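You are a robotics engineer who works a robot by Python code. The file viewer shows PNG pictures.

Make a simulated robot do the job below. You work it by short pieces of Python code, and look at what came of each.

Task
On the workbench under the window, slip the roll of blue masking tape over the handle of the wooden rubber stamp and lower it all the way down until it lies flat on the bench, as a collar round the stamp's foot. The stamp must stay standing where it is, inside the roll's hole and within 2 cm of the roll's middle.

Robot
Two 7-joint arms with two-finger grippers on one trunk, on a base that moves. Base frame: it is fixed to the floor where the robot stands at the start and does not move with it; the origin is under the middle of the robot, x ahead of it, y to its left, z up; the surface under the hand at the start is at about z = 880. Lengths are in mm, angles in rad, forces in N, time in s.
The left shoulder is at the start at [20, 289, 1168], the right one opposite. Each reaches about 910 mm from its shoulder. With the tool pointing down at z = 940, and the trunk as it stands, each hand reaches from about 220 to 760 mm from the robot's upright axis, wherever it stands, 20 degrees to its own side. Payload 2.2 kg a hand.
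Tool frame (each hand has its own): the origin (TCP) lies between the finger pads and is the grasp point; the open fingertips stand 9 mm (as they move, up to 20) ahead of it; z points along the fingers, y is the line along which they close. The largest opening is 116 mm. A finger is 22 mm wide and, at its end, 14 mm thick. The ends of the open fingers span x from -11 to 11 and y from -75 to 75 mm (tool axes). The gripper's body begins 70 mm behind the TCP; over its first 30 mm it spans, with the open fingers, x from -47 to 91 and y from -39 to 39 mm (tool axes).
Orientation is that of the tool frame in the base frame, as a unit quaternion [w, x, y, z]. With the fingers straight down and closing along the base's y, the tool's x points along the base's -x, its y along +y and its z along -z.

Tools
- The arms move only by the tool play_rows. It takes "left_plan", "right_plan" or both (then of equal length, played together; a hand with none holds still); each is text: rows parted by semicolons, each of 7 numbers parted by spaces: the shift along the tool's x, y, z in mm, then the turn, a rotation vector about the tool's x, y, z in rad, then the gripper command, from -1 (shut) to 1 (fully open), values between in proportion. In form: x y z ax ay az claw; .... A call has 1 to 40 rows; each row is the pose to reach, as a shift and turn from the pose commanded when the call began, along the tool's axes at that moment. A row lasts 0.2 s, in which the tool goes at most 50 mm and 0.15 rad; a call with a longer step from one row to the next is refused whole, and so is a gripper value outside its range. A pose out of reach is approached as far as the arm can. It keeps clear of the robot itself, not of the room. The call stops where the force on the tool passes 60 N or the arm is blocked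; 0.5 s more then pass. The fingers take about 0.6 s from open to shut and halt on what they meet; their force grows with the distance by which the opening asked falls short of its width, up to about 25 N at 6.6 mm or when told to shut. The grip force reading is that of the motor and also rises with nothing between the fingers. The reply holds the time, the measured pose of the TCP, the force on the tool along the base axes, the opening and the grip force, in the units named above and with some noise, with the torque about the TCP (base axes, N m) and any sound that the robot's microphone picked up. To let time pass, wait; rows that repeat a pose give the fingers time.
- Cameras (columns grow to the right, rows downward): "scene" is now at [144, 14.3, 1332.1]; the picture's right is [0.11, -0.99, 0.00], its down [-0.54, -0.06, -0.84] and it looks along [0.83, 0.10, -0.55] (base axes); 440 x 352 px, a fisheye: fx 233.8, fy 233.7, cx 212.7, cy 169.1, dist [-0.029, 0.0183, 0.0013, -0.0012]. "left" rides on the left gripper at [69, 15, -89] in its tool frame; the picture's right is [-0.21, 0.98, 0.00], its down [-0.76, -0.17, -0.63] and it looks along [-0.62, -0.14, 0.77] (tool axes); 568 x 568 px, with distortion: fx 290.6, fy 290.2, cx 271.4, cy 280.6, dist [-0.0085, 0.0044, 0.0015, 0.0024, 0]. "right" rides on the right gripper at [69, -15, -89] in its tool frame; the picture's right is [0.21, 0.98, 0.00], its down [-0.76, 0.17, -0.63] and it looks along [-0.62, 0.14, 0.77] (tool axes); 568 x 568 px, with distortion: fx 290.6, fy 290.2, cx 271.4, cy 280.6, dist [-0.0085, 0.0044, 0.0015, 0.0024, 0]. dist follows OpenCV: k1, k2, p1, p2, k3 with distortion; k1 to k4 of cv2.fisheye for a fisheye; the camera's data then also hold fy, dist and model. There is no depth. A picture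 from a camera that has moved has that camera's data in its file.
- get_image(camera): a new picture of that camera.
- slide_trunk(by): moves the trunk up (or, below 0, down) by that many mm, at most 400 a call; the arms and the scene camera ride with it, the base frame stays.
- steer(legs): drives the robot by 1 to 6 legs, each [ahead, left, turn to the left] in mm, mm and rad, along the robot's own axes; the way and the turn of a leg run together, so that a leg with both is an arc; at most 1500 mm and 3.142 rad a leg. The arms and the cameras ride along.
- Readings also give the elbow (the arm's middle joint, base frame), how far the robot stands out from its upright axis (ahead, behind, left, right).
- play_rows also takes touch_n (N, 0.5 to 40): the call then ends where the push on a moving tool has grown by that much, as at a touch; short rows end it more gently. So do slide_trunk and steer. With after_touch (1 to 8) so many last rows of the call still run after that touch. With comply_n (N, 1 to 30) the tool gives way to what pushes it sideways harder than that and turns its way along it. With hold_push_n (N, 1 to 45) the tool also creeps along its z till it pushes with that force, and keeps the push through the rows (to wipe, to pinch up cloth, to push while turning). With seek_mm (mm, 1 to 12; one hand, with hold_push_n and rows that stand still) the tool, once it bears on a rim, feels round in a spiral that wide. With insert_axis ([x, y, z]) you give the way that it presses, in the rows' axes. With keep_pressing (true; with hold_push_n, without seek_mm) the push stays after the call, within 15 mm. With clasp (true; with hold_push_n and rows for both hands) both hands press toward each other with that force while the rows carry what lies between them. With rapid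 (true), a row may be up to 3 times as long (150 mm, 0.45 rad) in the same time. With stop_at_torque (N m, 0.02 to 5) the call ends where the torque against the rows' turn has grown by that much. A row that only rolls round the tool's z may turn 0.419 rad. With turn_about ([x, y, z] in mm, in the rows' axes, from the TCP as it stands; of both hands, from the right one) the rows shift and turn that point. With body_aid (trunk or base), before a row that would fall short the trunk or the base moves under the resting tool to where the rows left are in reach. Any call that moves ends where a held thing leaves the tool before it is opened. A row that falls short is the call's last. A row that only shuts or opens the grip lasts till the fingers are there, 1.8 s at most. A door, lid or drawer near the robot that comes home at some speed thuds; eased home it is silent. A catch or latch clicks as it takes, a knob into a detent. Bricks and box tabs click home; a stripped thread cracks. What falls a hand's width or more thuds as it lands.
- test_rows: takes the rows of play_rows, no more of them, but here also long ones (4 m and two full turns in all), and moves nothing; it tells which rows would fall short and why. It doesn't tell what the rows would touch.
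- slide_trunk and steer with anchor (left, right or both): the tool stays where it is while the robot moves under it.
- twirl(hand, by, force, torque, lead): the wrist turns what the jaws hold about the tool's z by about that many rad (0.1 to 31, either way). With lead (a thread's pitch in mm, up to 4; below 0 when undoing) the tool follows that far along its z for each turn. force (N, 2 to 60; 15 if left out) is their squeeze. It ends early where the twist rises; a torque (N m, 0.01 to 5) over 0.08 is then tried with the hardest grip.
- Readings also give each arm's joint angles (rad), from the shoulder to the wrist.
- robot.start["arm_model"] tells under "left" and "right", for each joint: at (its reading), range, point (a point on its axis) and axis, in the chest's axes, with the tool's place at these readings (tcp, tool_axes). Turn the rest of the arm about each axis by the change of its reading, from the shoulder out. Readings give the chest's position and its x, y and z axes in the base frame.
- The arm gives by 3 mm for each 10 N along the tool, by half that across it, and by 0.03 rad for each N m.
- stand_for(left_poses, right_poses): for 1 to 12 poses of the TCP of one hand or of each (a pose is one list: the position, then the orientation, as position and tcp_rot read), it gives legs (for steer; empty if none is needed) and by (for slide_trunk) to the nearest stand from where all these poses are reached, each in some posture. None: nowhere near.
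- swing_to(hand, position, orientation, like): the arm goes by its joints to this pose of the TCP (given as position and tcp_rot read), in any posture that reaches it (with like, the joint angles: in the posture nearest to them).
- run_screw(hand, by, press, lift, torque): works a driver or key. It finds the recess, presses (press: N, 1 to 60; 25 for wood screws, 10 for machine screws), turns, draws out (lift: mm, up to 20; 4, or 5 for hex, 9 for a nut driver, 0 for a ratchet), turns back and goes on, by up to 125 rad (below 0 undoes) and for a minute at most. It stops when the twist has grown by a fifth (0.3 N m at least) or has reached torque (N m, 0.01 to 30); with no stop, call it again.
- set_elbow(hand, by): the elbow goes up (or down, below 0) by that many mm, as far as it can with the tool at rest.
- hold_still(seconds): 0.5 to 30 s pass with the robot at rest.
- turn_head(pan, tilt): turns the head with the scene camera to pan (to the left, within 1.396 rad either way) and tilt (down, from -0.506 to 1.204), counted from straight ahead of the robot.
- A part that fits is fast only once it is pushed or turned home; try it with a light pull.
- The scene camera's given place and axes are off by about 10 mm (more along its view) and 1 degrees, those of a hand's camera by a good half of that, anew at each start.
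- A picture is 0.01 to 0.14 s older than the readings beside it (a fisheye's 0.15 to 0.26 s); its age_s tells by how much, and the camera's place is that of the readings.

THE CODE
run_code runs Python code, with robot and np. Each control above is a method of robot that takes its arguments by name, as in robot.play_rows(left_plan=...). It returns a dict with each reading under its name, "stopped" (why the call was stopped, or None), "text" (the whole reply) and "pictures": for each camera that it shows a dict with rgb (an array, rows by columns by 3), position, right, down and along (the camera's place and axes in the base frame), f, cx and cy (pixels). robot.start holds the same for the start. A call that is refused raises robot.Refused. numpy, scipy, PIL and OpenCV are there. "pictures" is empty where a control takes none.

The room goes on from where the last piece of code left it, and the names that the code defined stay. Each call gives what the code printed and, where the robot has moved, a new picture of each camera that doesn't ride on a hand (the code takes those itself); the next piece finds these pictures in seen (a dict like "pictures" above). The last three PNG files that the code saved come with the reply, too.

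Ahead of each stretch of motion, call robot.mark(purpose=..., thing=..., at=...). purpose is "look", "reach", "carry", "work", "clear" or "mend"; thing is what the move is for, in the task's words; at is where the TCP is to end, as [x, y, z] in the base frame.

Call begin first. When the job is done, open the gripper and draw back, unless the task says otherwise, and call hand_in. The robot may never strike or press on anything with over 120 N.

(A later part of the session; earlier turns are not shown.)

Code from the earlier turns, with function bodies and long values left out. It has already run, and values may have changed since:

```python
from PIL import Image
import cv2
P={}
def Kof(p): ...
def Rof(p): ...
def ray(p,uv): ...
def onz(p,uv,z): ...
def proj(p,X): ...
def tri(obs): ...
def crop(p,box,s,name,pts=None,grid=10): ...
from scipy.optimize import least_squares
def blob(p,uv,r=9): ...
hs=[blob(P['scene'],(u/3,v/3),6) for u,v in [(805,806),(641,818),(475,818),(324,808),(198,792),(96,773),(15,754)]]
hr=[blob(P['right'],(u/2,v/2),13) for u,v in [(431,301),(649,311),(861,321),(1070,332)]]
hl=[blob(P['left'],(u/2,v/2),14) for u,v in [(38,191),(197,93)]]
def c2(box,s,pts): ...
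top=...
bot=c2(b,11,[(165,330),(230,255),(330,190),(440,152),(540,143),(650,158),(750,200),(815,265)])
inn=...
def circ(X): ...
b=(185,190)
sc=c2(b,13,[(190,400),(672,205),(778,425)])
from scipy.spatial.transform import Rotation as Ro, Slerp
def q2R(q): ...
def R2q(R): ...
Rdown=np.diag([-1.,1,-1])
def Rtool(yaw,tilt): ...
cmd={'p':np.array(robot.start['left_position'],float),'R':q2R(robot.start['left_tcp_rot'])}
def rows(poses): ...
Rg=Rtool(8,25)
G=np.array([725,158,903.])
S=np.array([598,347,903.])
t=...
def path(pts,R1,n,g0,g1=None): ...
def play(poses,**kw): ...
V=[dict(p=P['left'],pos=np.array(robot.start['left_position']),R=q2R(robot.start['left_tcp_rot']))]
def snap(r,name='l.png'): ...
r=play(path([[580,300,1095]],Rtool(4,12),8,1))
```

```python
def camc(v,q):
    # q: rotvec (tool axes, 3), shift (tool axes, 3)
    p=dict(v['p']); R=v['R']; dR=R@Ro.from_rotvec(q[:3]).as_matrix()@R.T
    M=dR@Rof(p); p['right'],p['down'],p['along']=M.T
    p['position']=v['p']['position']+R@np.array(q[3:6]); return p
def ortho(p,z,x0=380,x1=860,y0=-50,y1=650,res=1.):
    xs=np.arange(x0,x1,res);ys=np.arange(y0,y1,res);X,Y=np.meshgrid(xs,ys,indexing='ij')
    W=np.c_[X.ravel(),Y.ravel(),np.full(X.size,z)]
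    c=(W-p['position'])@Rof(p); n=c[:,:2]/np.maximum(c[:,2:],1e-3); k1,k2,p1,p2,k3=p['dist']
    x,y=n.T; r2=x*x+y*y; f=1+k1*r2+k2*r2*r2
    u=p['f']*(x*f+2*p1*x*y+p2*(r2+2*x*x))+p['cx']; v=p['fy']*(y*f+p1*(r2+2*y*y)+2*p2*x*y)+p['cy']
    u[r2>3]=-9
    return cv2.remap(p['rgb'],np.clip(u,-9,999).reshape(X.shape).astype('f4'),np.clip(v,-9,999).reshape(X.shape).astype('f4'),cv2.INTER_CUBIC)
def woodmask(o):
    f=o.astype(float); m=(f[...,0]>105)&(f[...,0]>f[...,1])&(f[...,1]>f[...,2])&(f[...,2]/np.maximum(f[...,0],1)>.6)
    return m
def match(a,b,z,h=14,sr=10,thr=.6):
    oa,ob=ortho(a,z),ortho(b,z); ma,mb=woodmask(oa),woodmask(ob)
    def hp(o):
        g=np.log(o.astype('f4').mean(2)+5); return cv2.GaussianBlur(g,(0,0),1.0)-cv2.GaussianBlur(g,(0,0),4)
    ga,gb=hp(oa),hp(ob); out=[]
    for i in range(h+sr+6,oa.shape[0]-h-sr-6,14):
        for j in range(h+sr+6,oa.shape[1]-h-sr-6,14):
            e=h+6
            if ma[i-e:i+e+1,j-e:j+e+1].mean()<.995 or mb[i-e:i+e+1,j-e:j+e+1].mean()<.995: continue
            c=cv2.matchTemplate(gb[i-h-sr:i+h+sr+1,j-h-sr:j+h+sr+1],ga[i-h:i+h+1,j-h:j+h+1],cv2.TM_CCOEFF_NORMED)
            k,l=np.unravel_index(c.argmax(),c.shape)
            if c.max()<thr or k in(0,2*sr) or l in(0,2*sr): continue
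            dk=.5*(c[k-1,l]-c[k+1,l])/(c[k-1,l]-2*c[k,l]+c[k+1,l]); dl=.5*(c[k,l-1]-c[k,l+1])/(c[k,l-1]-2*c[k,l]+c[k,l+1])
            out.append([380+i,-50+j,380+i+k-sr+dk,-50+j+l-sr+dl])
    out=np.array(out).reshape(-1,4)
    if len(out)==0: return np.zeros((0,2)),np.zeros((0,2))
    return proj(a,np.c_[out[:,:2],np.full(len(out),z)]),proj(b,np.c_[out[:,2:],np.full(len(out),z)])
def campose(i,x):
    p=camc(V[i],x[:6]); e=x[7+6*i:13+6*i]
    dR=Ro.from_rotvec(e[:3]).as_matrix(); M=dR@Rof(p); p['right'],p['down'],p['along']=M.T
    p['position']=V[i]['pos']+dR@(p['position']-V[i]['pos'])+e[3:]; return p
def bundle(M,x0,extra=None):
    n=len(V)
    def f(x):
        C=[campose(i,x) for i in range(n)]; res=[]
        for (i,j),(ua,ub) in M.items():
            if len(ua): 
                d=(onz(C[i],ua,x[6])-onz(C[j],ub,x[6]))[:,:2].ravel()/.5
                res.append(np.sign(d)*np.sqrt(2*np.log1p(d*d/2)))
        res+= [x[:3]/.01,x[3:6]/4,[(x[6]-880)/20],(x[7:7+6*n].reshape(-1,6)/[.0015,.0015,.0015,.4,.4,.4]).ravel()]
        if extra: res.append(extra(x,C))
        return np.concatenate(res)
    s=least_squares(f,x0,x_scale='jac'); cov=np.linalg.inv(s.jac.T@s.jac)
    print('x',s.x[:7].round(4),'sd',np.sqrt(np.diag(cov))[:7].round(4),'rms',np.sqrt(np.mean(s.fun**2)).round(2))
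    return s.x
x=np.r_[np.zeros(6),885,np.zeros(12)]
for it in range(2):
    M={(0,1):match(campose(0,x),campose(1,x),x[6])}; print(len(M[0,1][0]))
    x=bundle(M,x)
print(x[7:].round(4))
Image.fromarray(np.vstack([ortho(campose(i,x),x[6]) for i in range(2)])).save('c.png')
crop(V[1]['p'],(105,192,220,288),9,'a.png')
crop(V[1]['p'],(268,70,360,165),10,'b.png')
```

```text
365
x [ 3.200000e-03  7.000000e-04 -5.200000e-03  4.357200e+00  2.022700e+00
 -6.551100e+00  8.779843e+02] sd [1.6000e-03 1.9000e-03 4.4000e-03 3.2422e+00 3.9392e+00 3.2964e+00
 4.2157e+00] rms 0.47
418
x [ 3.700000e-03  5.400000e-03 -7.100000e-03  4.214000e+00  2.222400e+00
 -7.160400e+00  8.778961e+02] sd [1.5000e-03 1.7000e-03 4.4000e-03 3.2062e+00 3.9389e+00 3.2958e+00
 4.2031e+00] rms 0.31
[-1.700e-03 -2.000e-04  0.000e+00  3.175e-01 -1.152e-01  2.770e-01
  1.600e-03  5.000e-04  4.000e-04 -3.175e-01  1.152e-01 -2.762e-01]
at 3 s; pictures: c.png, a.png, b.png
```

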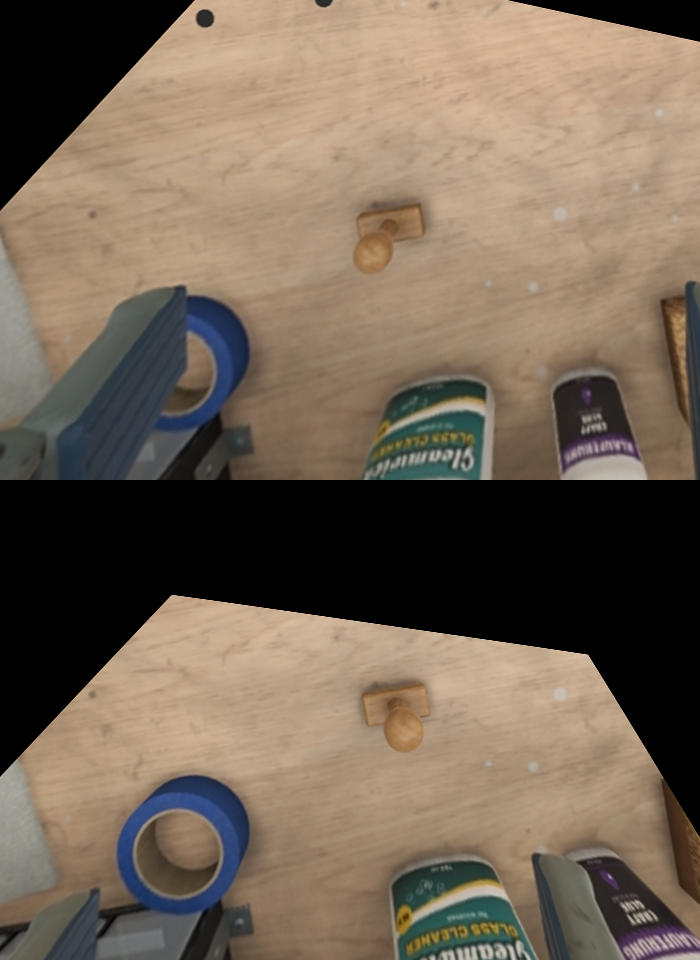

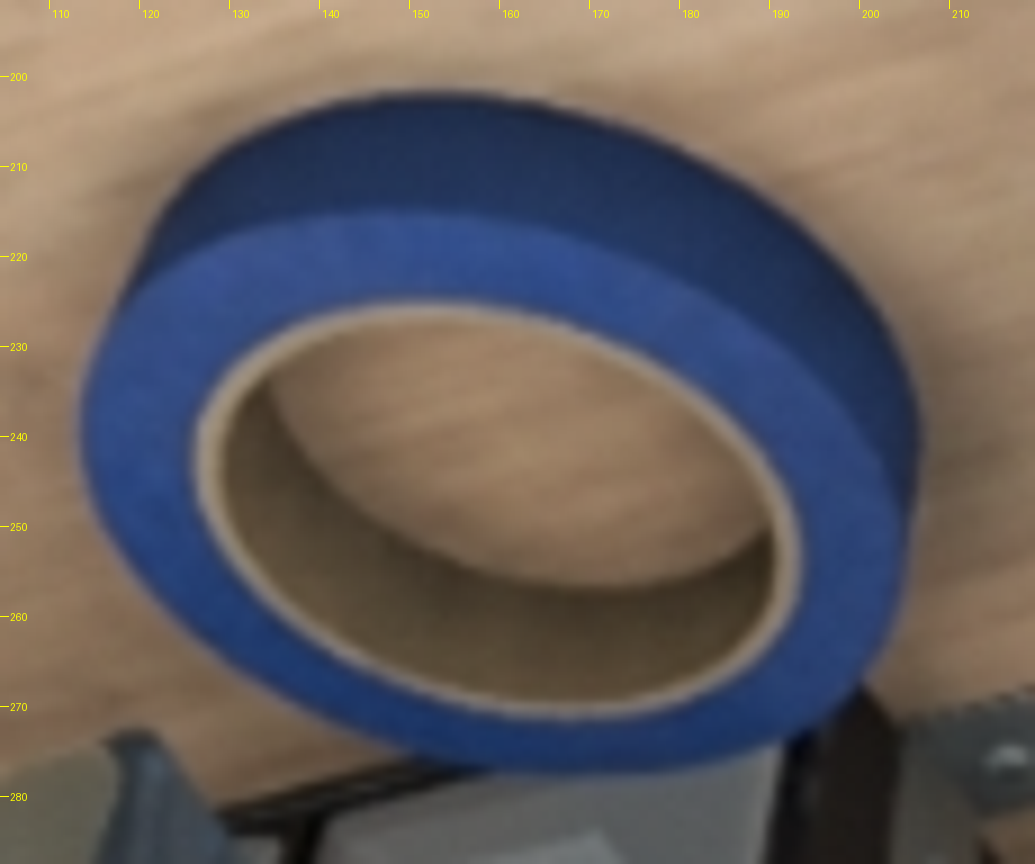

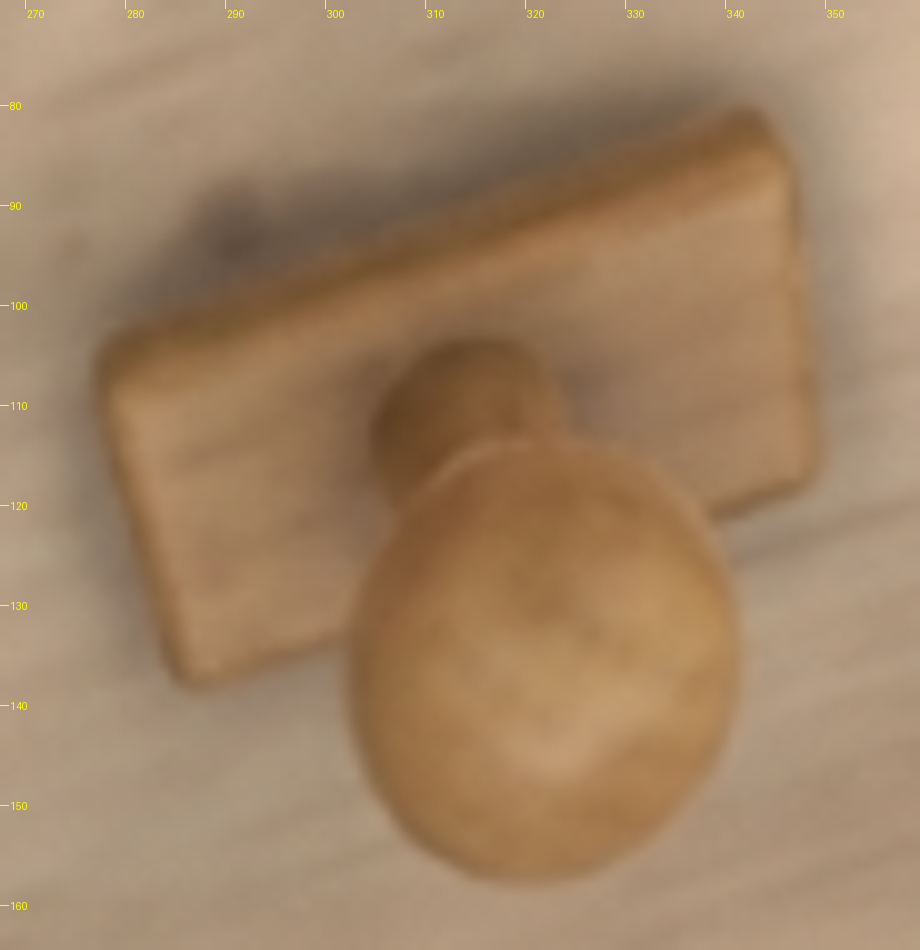

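```python
from scipy.ndimage import map_coordinates
def blueness(p):
    f=p['rgb'].astype(float); return f[...,2]-f[...,0]
def edgepts(p,c,rad,z,th,img,w=3.0,sign=0):
    W=lambda r:np.c_[c[0]+r*np.cos(th),c[1]+r*np.sin(th),np.full(len(th),z)]
    u=proj(p,W(rad)); t=proj(p,np.c_[c[0]+rad*np.cos(th+.01),c[1]+rad*np.sin(th+.01),np.full(len(th),z)])-u
    nrm=np.c_[-t[:,1],t[:,0]]; nrm/=np.linalg.norm(nrm,axis=1,keepdims=True)
    nrm*=np.sign(((proj(p,W(rad+1))-u)*nrm).sum(1))[:,None]
    s=np.arange(-w,w+.01,.1); out=[]
    for a,n_ in zip(u,nrm):
        q=a+s[:,None]*n_
        if q.min()<1 or q.max()>566: continue
        g=np.gradient(map_coordinates(img,[q[:,1],q[:,0]],order=3,prefilter=False))
        g=np.abs(g) if sign==0 else g*sign
        k=g.argmax()
        if 0<k<len(s)-1: out.append(q[k])
    return np.array(out).reshape(-1,2)
def rolledges(p,q,zb,w):
    az=np.arctan2(p['position'][1]-q[1],p['position'][0]-q[0]); Rch=p['rgb'][...,0].astype(float); Bch=p['rgb'][...,2].astype(float)
    D=np.hypot(p['position'][1]-q[1],p['position'][0]-q[0]); a0=np.arccos(min(q[2]/D,.99))
    near=az+np.linspace(-a0+.15,a0-.15,40); far=az+np.linspace(a0+.15,2*np.pi-a0-.15,70); far2=az+np.linspace(1.7,2*np.pi-1.7,40)
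    return dict(bot=edgepts(p,q,q[2],zb,near,Rch,w,1),topn=edgepts(p,q,q[2],zb+q[3],near,Bch,w,-1),topf=edgepts(p,q,q[2],zb+q[3],far,-blueness(p),w,1),
      core=edgepts(p,q,q[4],zb+q[3],np.linspace(0,6.2,60),Rch,w,-1),inn=edgepts(p,q,q[5],zb+q[3],far2,Rch,min(w,2),1))
def rollres(p,E,q,zb):
    out=[]
    for k,z,r_ in (('bot',zb,q[2]),('topn',zb+q[3],q[2]),('topf',zb+q[3],q[2]),('core',zb+q[3],q[4]),('inn',zb+q[3],q[5])):
        if len(E[k]): X=onz(p,E[k],z); out.append(np.hypot(X[:,0]-q[0],X[:,1]-q[1])-r_)
    return np.concatenate(out)
def fitroll(p,q,zb,ws=(7,4,2.5,2)):
    for w in ws:
        E=rolledges(p,q,zb,w); s=least_squares(lambda q:rollres(p,E,q,zb),q,loss='cauchy',f_scale=.5); q=s.x
    print('roll',q.round(2),np.median(np.abs(s.fun)).round(2)); return q,E
C1=campose(1,x)
c0=onz(C1,[(160,248)],x[6]+24)[0]
q1,E=fitroll(C1,np.array([c0[0],c0[1],56,24,41,38]),x[6])
crop(C1,(105,192,220,288),9,'a.png',pts=np.vstack(list(E.values())))
def tooly(v,p,uv,ax,val):
    d=ray(p,uv)@v['R']; o=(p['position']-v['pos'])@v['R']; return o+d*((val-o[ax])/d[:,ax])[:,None]
padL=c2((45,260),8,[(615,108),(797,375),(780,850),(545,590)]); padR=c2((395,205),8,[(205,110),(160,960),(232,640)])
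for pp in (V[1]['p'],camc(V[1],x)):
    print(tooly(V[1],pp,padL,1,-57.3).round(1)); print(tooly(V[1],pp,padL[[0,3]],0,11).round(1),tooly(V[1],pp,padL[[1,2]],0,-11).round(1)); print(tooly(V[1],pp,padR[[0,2]],0,11).round(1),tooly(V[1],pp,padR[[1]],0,-11).round(1))
    print(tooly(V[1],pp,[(74.5,352),(471,294)],0,13).round(1))
print(tri([(campose(0,x),(216.5,236.7)),(C1,(322,135.8))]))
```

```text
roll [731.01 143.02  56.18  24.87  41.57  37.7 ] 0.15
[[ 13.  -57.3   3. ]
 [ -6.  -57.3   2.8]
 [-19.3 -57.3 -18.7]
 [  2.2 -57.3 -19.3]]
[[ 11.  -59.9   6.1]
 [ 11.  -47.6 -28.4]] [[-11.  -62.2   8.9]
 [-11.  -50.4 -25.3]]
[[ 11.   58.    5.4]
 [ 11.   46.1 -28.3]] [[-11.   47.3 -23.6]]
[[ 13.  -55.6 -35.8]
 [ 13.   53.8 -36.1]]
[[ 15.4 -57.3  -1.4]
 [ -4.3 -57.3  -1.2]
 [-18.3 -57.3 -23.2]
 [  4.1 -57.3 -24.1]]
[[ 11.  -63.1   5.8]
 [ 11.  -49.7 -31.3]] [[-11.  -63.8   6.9]
 [-11.  -51.2 -29. ]]
[[ 11.   63.8   6.9]
 [ 11.   50.9 -30. ]] [[-11.   51.7 -26.3]]
[[ 13.  -58.2 -39.2]
 [ 13.   59.4 -38.3]]
(array([598.83878219, 344.25361629, 939.663177  ]), [0.10885737468157841, 0.10885737468148554])
at 3 s; pictures: a.png
```

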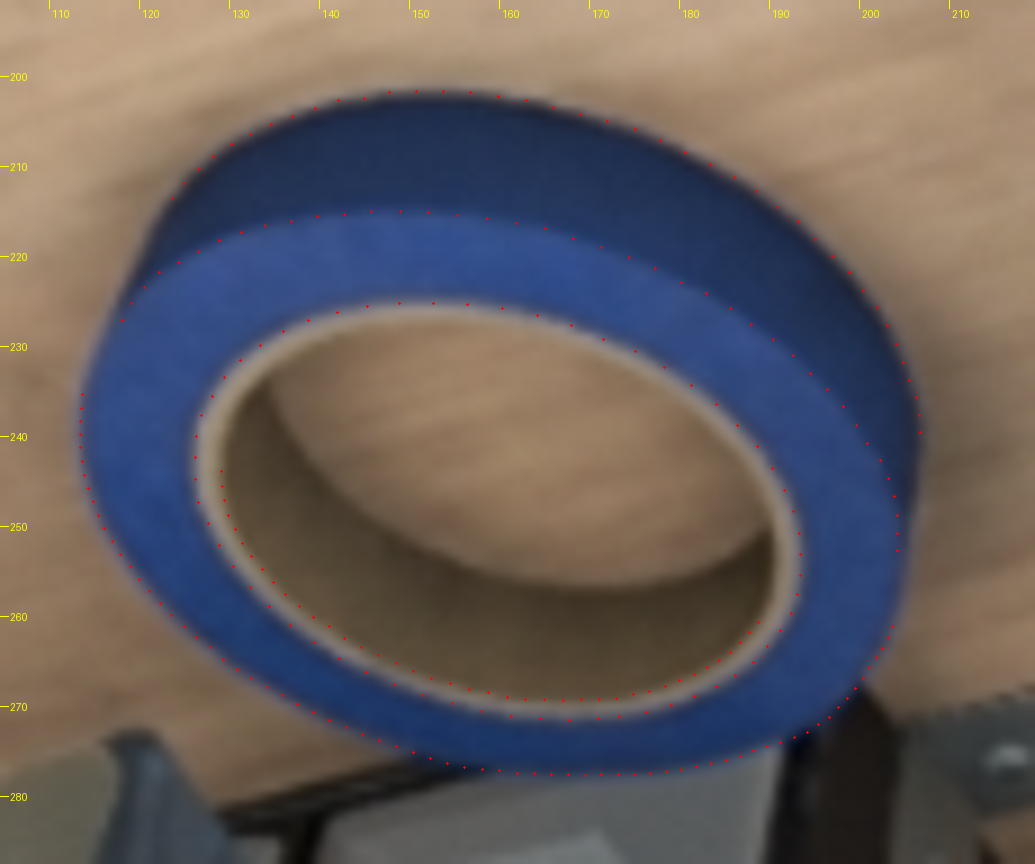

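```python
Rc=np.array([731,144.]); Sc=np.array([599,344.])
for yaw,tilt in ((100,-35),(85,-35),(70,-35),(-80,30),(-65,30)):
    R=Rtool(yaw,tilt); u=R[:2,1]*np.sign(R[0,1])
    Gp=np.r_[Rc-47*u,908]; Sp=np.r_[Sc-47*u,908]
    t=robot.test_rows(left_plan=rows([(Gp+[0,0,90],R,0),(Gp,R,0),(Gp+[-30,0,110],R,0),(Sp+[0,0,110],R,0),(Sp,R,0),(Sp-120*R[:,2],R,0)]))
    print(yaw,tilt,R[:,2].round(2),t['text'])
crop(seen['scene'],(55,60,155,160),9,'a.png')
crop(P['scene'],(185,85,320,205),7,'b.png')
```

```text
100 -35 [ 0.1  -0.56 -0.82] every row is in reach
85 -35 [-0.05 -0.57 -0.82] every row is in reach
70 -35 [-0.2  -0.54 -0.82] left hand would fall short: row 1, 2 (row 1: the arm is stretched; short by 6.0 mm and 0.035 rad; another posture of the arm reaches the last pose; with body_aid the robot looks for a place from which the rows are in reach)
-80 30 [ 0.09 -0.49 -0.87] every row is in reach
-65 30 [ 0.21 -0.45 -0.87] every row is in reach
at 3 s; pictures: scene, a.png, b.png
```

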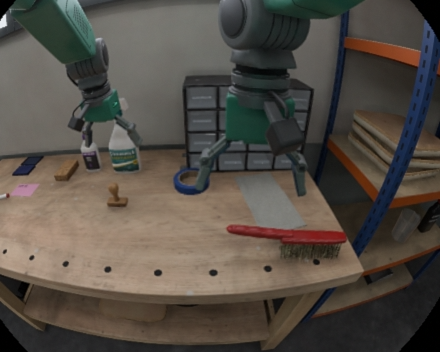

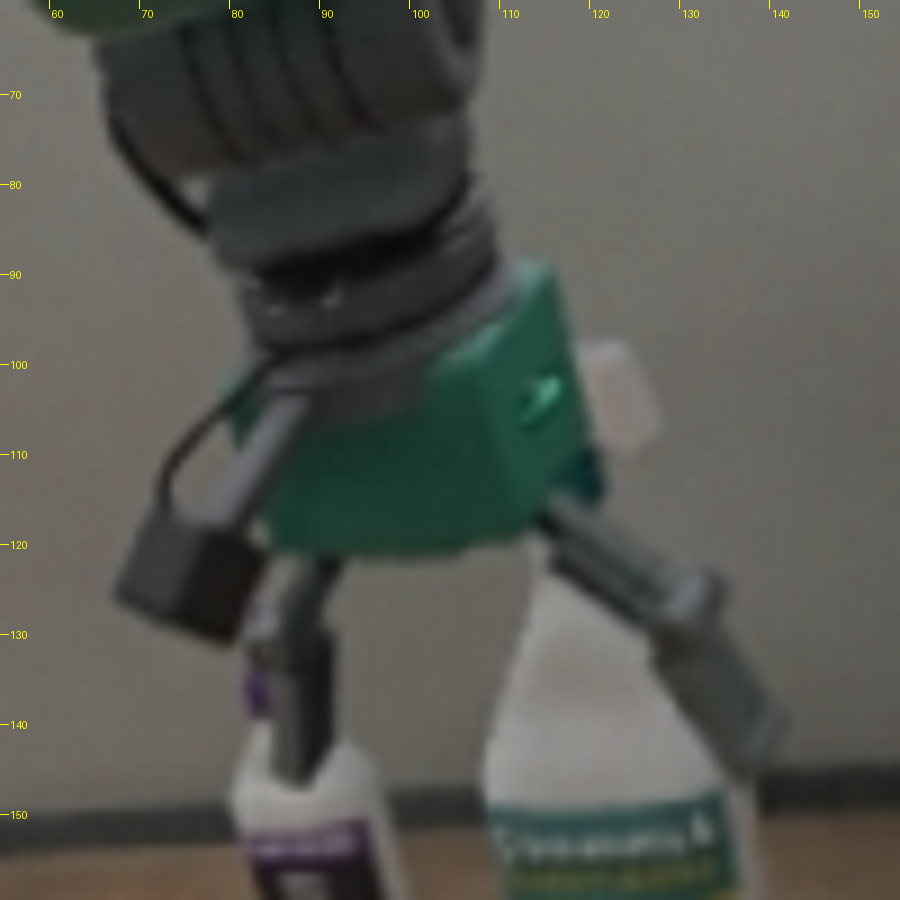

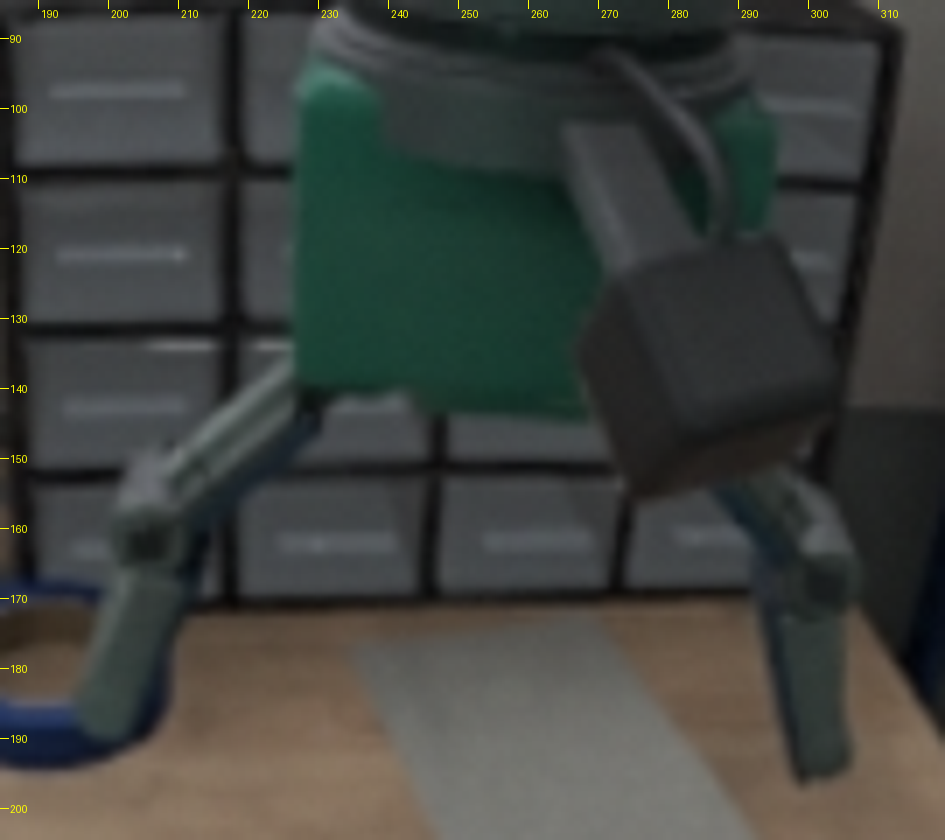

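```python
Rg=Rtool(100,-30); u=-Rg[:2,1]
G=np.r_[Rc-47*u,908]
ps=path([[660,190,1050],[G[0]-2,G[1]+10,985]],Rg,19,1,-0.22)
t=robot.test_rows(left_plan=rows(ps)); print(t['text'],G)
if t['text'].startswith('every row'):
    robot.mark(purpose='reach',thing='roll of blue masking tape',at=G.tolist())
    r=play(ps); p=snap(r)
    pr=robot.get_image(camera='right')['pictures']['right']; crop(pr,(250,280,450,480),5,'a.png')
```

```text
every row is in reach [684.71403561 135.83853565 908.        ]
stopped None cmd [682.7 145.8 985. ]
time_s: 7.2
left_position: [681.0, 145.6, 987.9]
left_tcp_rot: [0.167, 0.741, -0.619, 0.2]
left_ft_force: [0.2, 0.4, -1.0]
left_ft_torque: [-0.01, -0.02, -0.03]
left_finger_gap: 45.1
left_finger_force: 0.0
left_joint angles: [2.059, -0.19, -0.215, 1.033, 0.92, -1.091, 1.361]
left_elbow: [351.6, 224.4, 1311.1]
left joints allow a turn about the tool's z of: [5.061, -1.745]
trunk travel left (down, up): [-311.0, 179.0]
robot x, y, heading: [-1.7, -0.2, 0.003]
stands out: [727.0, 275.0, 357.0, 358.0]
chest position: [6.0, 1.5, 1167.0]
chest axes: [[1.0, 0.0, -0.0043], [0.0, 1.0, -0.0009], [0.0043, 0.0009, 1.0]]
head pan, tilt: [0.115, 0.572]
at 7 s; pictures: scene, l.png, a.png
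```

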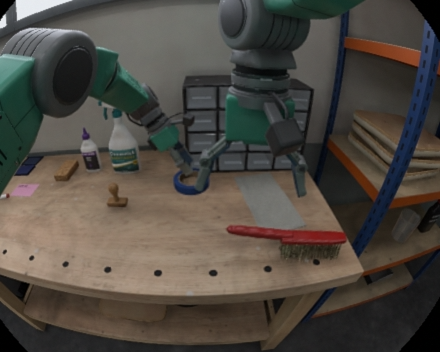

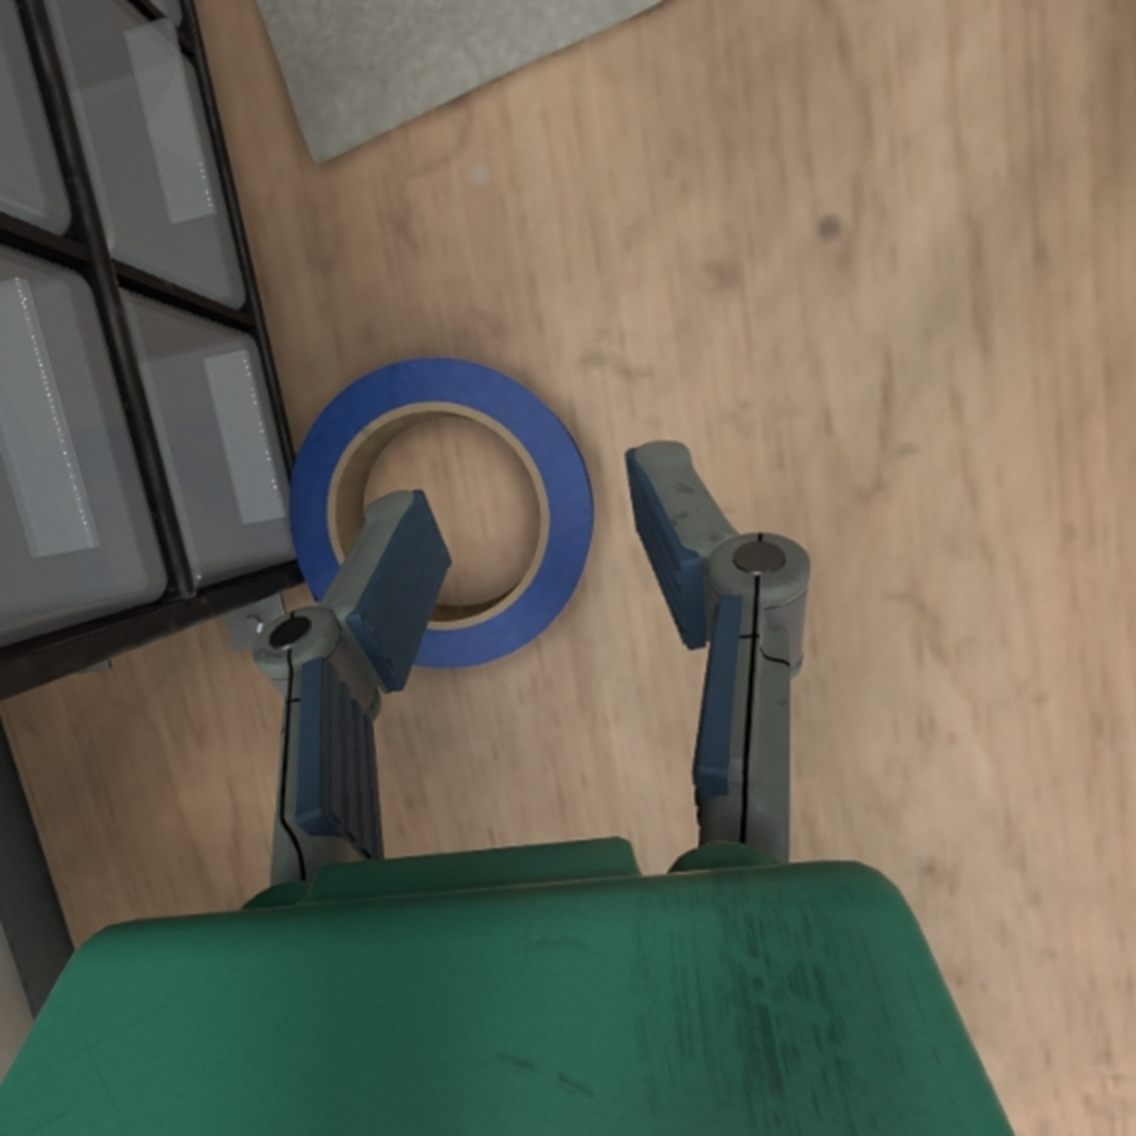

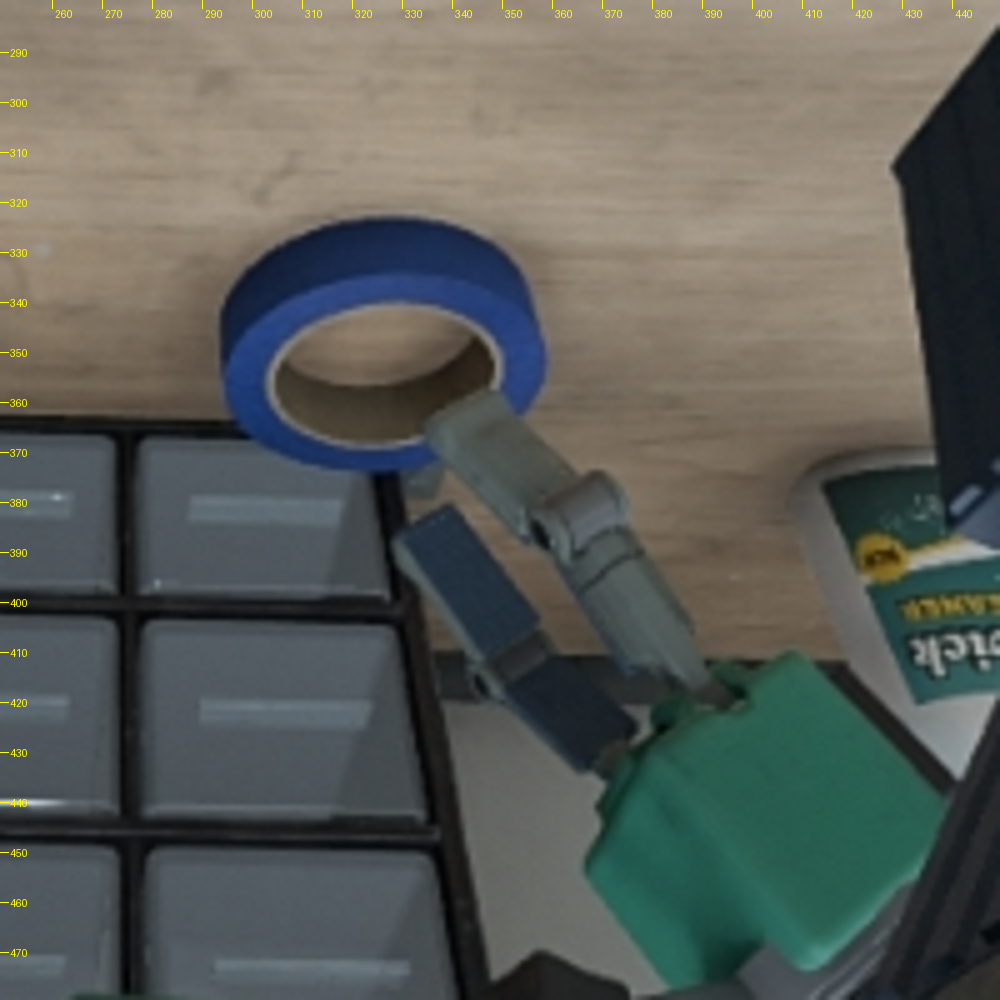

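```python
x=np.r_[x,np.zeros(6)]
for it in range(2):
    M={(i,j):match(campose(i,x),campose(j,x),x[6],sr=14 if it==0 else 6) for i,j in((0,1),(0,2),(1,2))}; print([len(m[0]) for m in M.values()])
    x=bundle(M,x)
print(x[7:].reshape(-1,6).round(4))
q1,E1=fitroll(campose(1,x),q1,x[6]); q2,E2=fitroll(campose(2,x),q1,x[6])
for vi,caps in((1,[(74.5,352),(471,294)]),(2,[(144.3,315.3),(379.3,278.3)])):
    print(tooly(V[vi],camc(V[vi],x),caps,0,12).round(1))
pp=camc(V[1],x);print(tooly(V[1],pp,padL[[0,3]],0,11).round(1),tooly(V[1],pp,padL[[1,2]],0,-11).round(1)); print(tooly(V[1],pp,padR[[0,2]],0,11).round(1),tooly(V[1],pp,padR[[1]],0,-11).round(1))
print(tri([(campose(0,x),(216.5,236.7)),(campose(1,x),(322,135.8))]))
crop(V[2]['p'],(115,170,310,365),5,'a.png',pts=np.vstack(list(E2.values())))
crop(V[2]['p'],(300,210,420,345),8,'b.png')
```

```text
[409, 190, 121]
x [ 2.800000e-03  7.100000e-03  3.000000e-04  4.969900e+00  5.259800e+00
 -1.040660e+01  8.815501e+02] sd [1.0000e-03 1.0000e-03 2.6000e-03 6.2670e-01 1.1061e+00 2.3208e+00
 2.3433e+00] rms 0.43
[421, 179, 116]
x [ 3.600000e-03  7.200000e-03 -2.000000e-04  5.075300e+00  5.332300e+00
 -9.959500e+00  8.810242e+02] sd [1.0000e-03 1.0000e-03 2.6000e-03 6.2440e-01 1.1010e+00 2.3200e+00
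 2.3431e+00] rms 0.3
[[-7.000e-04 -6.000e-04  8.000e-04  5.099e-01 -1.203e-01  2.095e-01]
 [ 1.200e-03 -2.000e-04  1.100e-03 -5.374e-01  1.558e-01 -1.664e-01]
 [-8.000e-04 -1.700e-03 -1.000e-03  2.740e-02 -3.560e-02 -4.350e-02]]
roll [726.89 145.43  55.94  24.8   41.39  37.53] 0.15
roll [724.7  145.02  54.07  31.91  39.8   36.65] 0.07
[[ 12.  -58.7 -39.5]
 [ 12.   63.3 -39.4]]
[[ 12.  -39.9 -26.1]
 [ 12.   39.8 -26.5]]
[[ 11.  -62.5   5.8]
 [ 11.  -48.6 -32.4]] [[-11.  -62.9   6.3]
 [-11.  -49.9 -30.5]]
[[ 11.   67.1   5.4]
 [ 11.   54.  -31.9]] [[-11.   54.6 -28.3]]
(array([596.57072558, 346.75919749, 942.69696529]), [0.10748069683258969, 0.10748069683280224])
at 7 s; pictures: a.png, b.png
```

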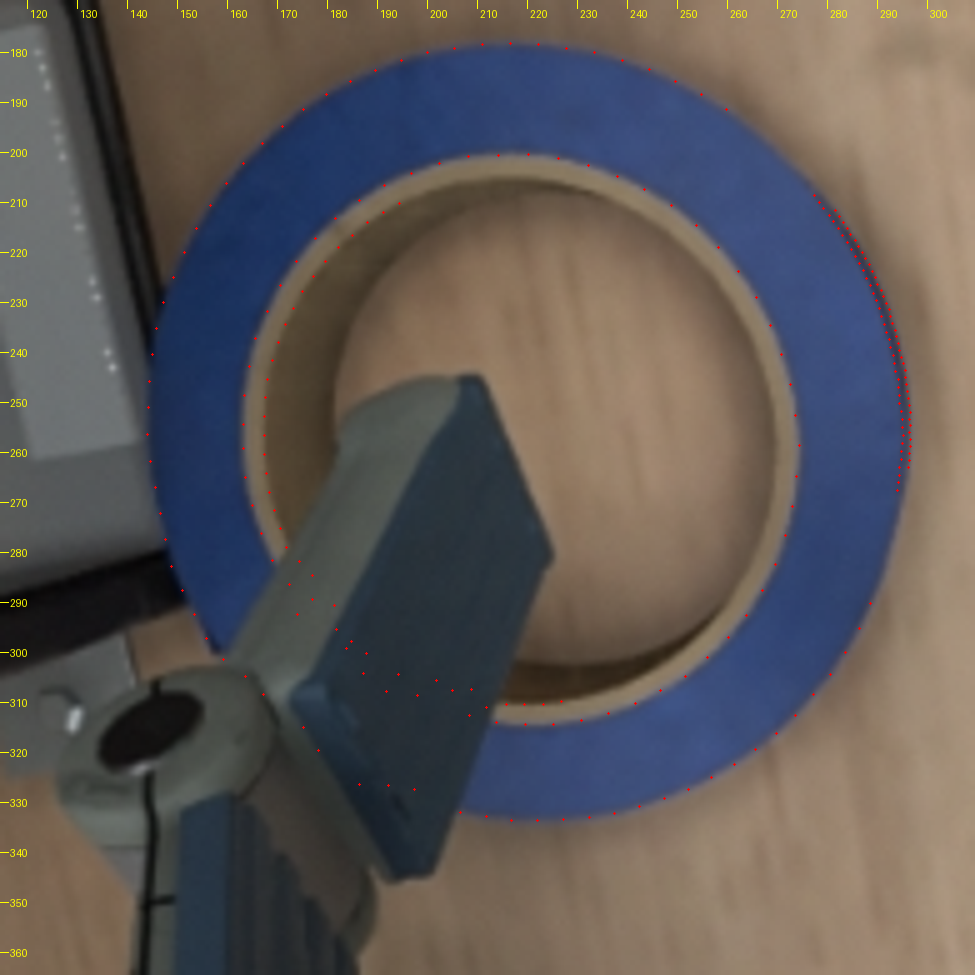

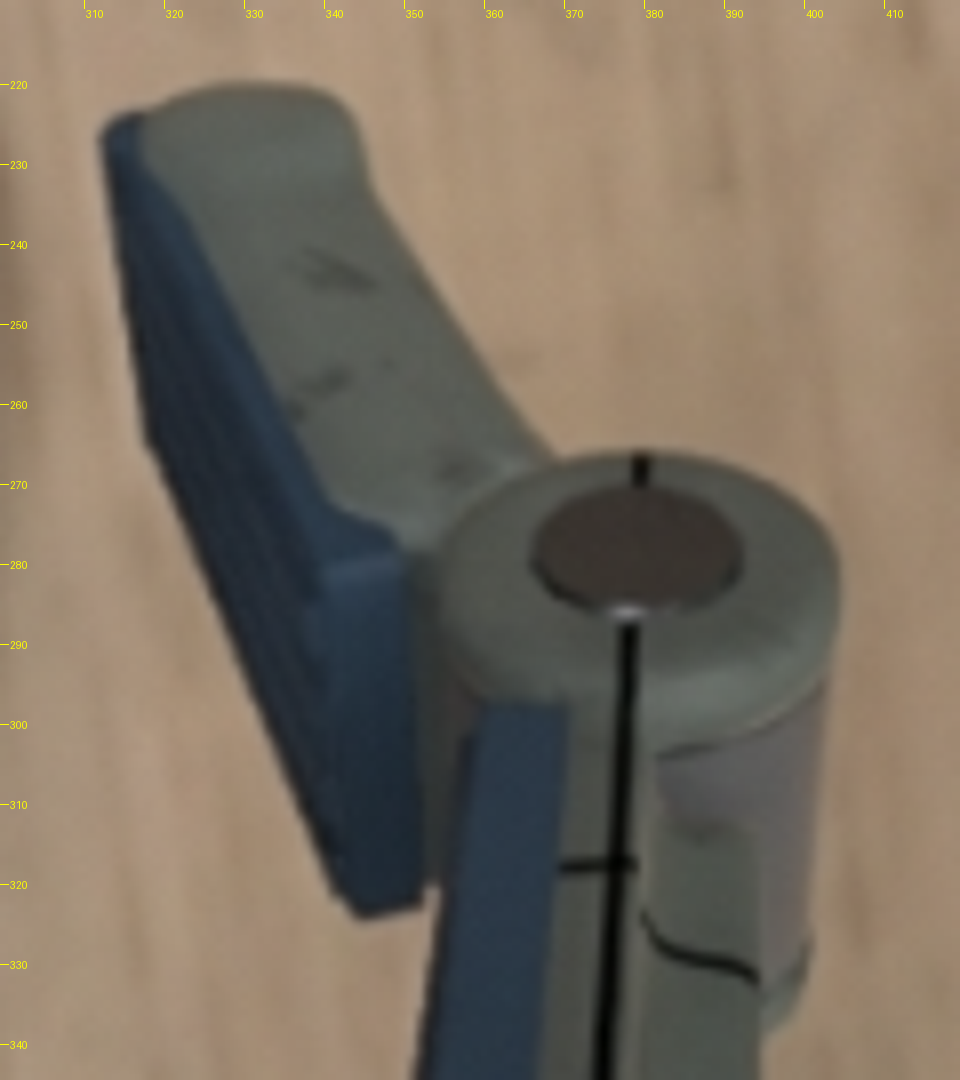

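```python
tipI=c2((115,170),5,[(483,376),(555,555)]); tipO=c2((300,210),8,[(100,130),(146,442)])
baseI=c2((115,170),5,[(325,683),(435,872)]); baseO=c2((300,210),8,[(318,575),(335,900)])
def showf(x):
    pp=camc(V[2],x)
    for nm,a in (('tipI',tipI),('tipO',tipO),('baseI',baseI),('baseO',baseO)):
        print(nm,tooly(V[2],pp,a[:1],0,10.5).round(1),tooly(V[2],pp,a[1:],0,-10.5).round(1))
    print('caps',tooly(V[2],pp,[(144.3,315.3),(379.3,278.3)],0,12).round(1))
    print('knuckle edge',tooly(V[2],pp,np.vstack([c2((300,210),8,[(840,590),(440,580)]),c2((115,170),5,[(57,775)])]),0,10.5).round(1))
    print('tip back',tooly(V[2],pp,c2((300,210),8,[(345,110),(370,180),(545,450)]),0,8).round(1))
    pp=camc(V[1],x);print('open',tooly(V[1],pp,padL[[0]],0,10.5).round(1),tooly(V[1],pp,padL[[1]],0,-10.5).round(1),tooly(V[1],pp,padR[[0]],0,10.5).round(1),tooly(V[1],pp,[(74.5,352),(471,294)],0,12).round(1))
showf(x)
def extra(x,C):
    pp=camc(V[2],x); a=[tooly(V[2],pp,t[k:k+1],0,s)[0] for t in (tipI,tipO) for k,s in((0,10.5),(1,-10.5))]
    pp=camc(V[1],x); b=[tooly(V[1],pp,padL[[0]],0,10.5)[0],tooly(V[1],pp,padR[[0]],0,10.5)[0]]
    return np.array([(a[2][1]-a[0][1]-45.5)/.8,(a[3][1]-a[1][1]-45.5)/.8,(b[1][1]-b[0][1]-116)/3,(a[0][2]-a[1][2])/1,(a[2][2]-a[3][2])/1,(np.mean([k[2] for k in a])-17)/2,np.mean([k[1] for k in a])/1])
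x2=bundle(M,x,extra); showf(x2)
print(x2[7:].reshape(-1,6).round(4))
for xx in (x,x2):
    s=least_squares(lambda q:np.r_[rollres(campose(1,xx),E1,q,xx[6]),rollres(campose(2,xx),E2,q,xx[6])],q1,loss='cauchy',f_scale=.4); print(xx[6],s.x.round(2),np.median(np.abs(s.fun)))
    print(tri([(campose(0,xx),(216.5,236.7)),(campose(1,xx),(322,135.8))]))
```

```text
tipI [[ 10.5 -23.3  16.8]] [[-10.5 -23.   15.9]]
tipO [[10.5 23.2 16.5]] [[-10.5  23.2  15.9]]
baseI [[ 10.5 -28.3 -22.5]] [[-10.5 -27.9 -23.1]]
baseO [[ 10.5  28.  -23.2]] [[-10.5  27.5 -22. ]]
caps [[ 12.  -39.9 -26.1]
 [ 12.   39.8 -26.5]]
knuckle edge [[ 10.5  46.6 -28.8]
 [ 10.5  32.6 -24.7]
 [ 10.5 -47.3 -27.7]]
tip back [[  8.   36.6  18.1]
 [  8.   36.4  10.4]
 [  8.   39.2 -14.4]]
open [[ 10.5 -63.2   6.6]] [[-10.5 -62.4   5.7]] [[10.5 67.4  6.3]] [[ 12.  -58.7 -39.5]
 [ 12.   63.3 -39.4]]
x [ 3.500000e-03  7.300000e-03 -6.000000e-04  3.899600e+00  4.505600e+00
 -7.508100e+00  8.790858e+02] sd [1.0000e-03 1.0000e-03 2.2000e-03 4.6350e-01 7.3200e-01 1.4808e+00
 1.5765e+00] rms 0.32
tipI [[ 10.5 -23.3  17.2]] [[-10.5 -23.2  16.8]]
tipO [[10.5 22.4 16.9]] [[-10.5  22.4  16.8]]
baseI [[ 10.5 -28.2 -21.5]] [[-10.5 -28.  -21.6]]
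baseO [[ 10.5  27.1 -22.1]] [[-10.5  26.6 -20.6]]
caps [[ 12.  -39.6 -25. ]
 [ 12.   38.6 -25.4]]
knuckle edge [[ 10.5  45.3 -27.6]
 [ 10.5  31.6 -23.5]
 [ 10.5 -46.8 -26.6]]
tip back [[  8.   35.5  18.5]
 [  8.   35.4  11. ]
 [  8.   38.1 -13.4]]
open [[ 10.5 -62.4   7.1]] [[-10.5 -62.    6.7]] [[10.5 65.8  6.8]] [[ 12.  -58.  -38.2]
 [ 12.   61.7 -38.1]]
[[-6.000e-04 -6.000e-04  8.000e-04  6.980e-01 -1.636e-01  1.169e-01]
 [ 1.300e-03 -1.000e-04  1.000e-03 -9.326e-01  2.825e-01 -4.236e-01]
 [-7.000e-04 -1.900e-03 -1.000e-03  2.346e-01 -1.189e-01  3.072e-01]]
881.0242017406865 [726.79 145.55  55.96  24.91  41.27  37.76] 0.15875983672017924
(array([596.57072558, 346.75919749, 942.69696529]), [0.10748069683258969, 0.10748069683280224])
879.0858317346547 [727.69 145.38  55.85  24.87  41.19  37.68] 0.15622134541055743
(array([597.65991134, 346.18738893, 940.66887735]), [0.1117914755084399, 0.11179147550821478])
at 7 s; pictures: none, as the robot has not moved
```

```python
x=x2; zb=879.5; Rc=np.array([727.5,145.4])
Rg=Rtool(100,-43); u=-Rg[:2,1]; v=np.array([-u[1],u[0]])
tip=np.r_[Rc-46.3*u-1*v,zb+16]; G=tip-17*Rg[:,2]
off=np.array(r['left_position'])-cmd['p']
print(G,off,Ro.from_matrix(q2R(r['left_tcp_rot'])@cmd['R'].T).as_rotvec())
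ps=path([G-off+[0,2,35],G-off],Rg,8,-0.22,-0.36)
t=robot.test_rows(left_plan=rows(ps)); print(t['text'])
if t['text'].startswith('every row'):
    robot.mark(purpose='reach',thing='roll of blue masking tape',at=G.tolist())
    r=play(ps); p=snap(r)
    pr=robot.get_image(camera='right')['pictures']['right']; crop(pr,(280,290,400,400),8,'a.png')
```

```text
[680.06377708 147.79311525 907.93301293] [-1.71403561 -0.23853565  2.9       ] [-0.00348616 -0.00073033  0.00442831]
every row is in reach
stopped None cmd [681.8 148.  905. ]
time_s: 9.1
left_position: [679.9, 147.1, 908.9]
left_tcp_rot: [0.237, 0.713, -0.598, 0.28]
left_ft_force: [0.0, -0.1, -0.1]
left_ft_torque: [0.02, 0.01, -0.02]
left_finger_gap: 37.0
left_finger_force: 0.0
left_joint angles: [1.899, -0.056, -0.094, 1.03, 1.061, -1.018, 1.11]
left_elbow: [375.2, 271.2, 1256.4]
left joints allow a turn about the tool's z of: [4.887, -1.92]
trunk travel left (down, up): [-311.0, 179.0]
robot x, y, heading: [-1.7, -0.2, 0.003]
stands out: [723.0, 275.0, 353.0, 357.0]
chest position: [6.2, 2.0, 1166.6]
chest axes: [[1.0, 0.0, -0.0045], [0.0, 1.0, -0.0013], [0.0045, 0.0013, 1.0]]
head pan, tilt: [0.115, 0.572]
at 9 s; pictures: scene, l.png, a.png
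```

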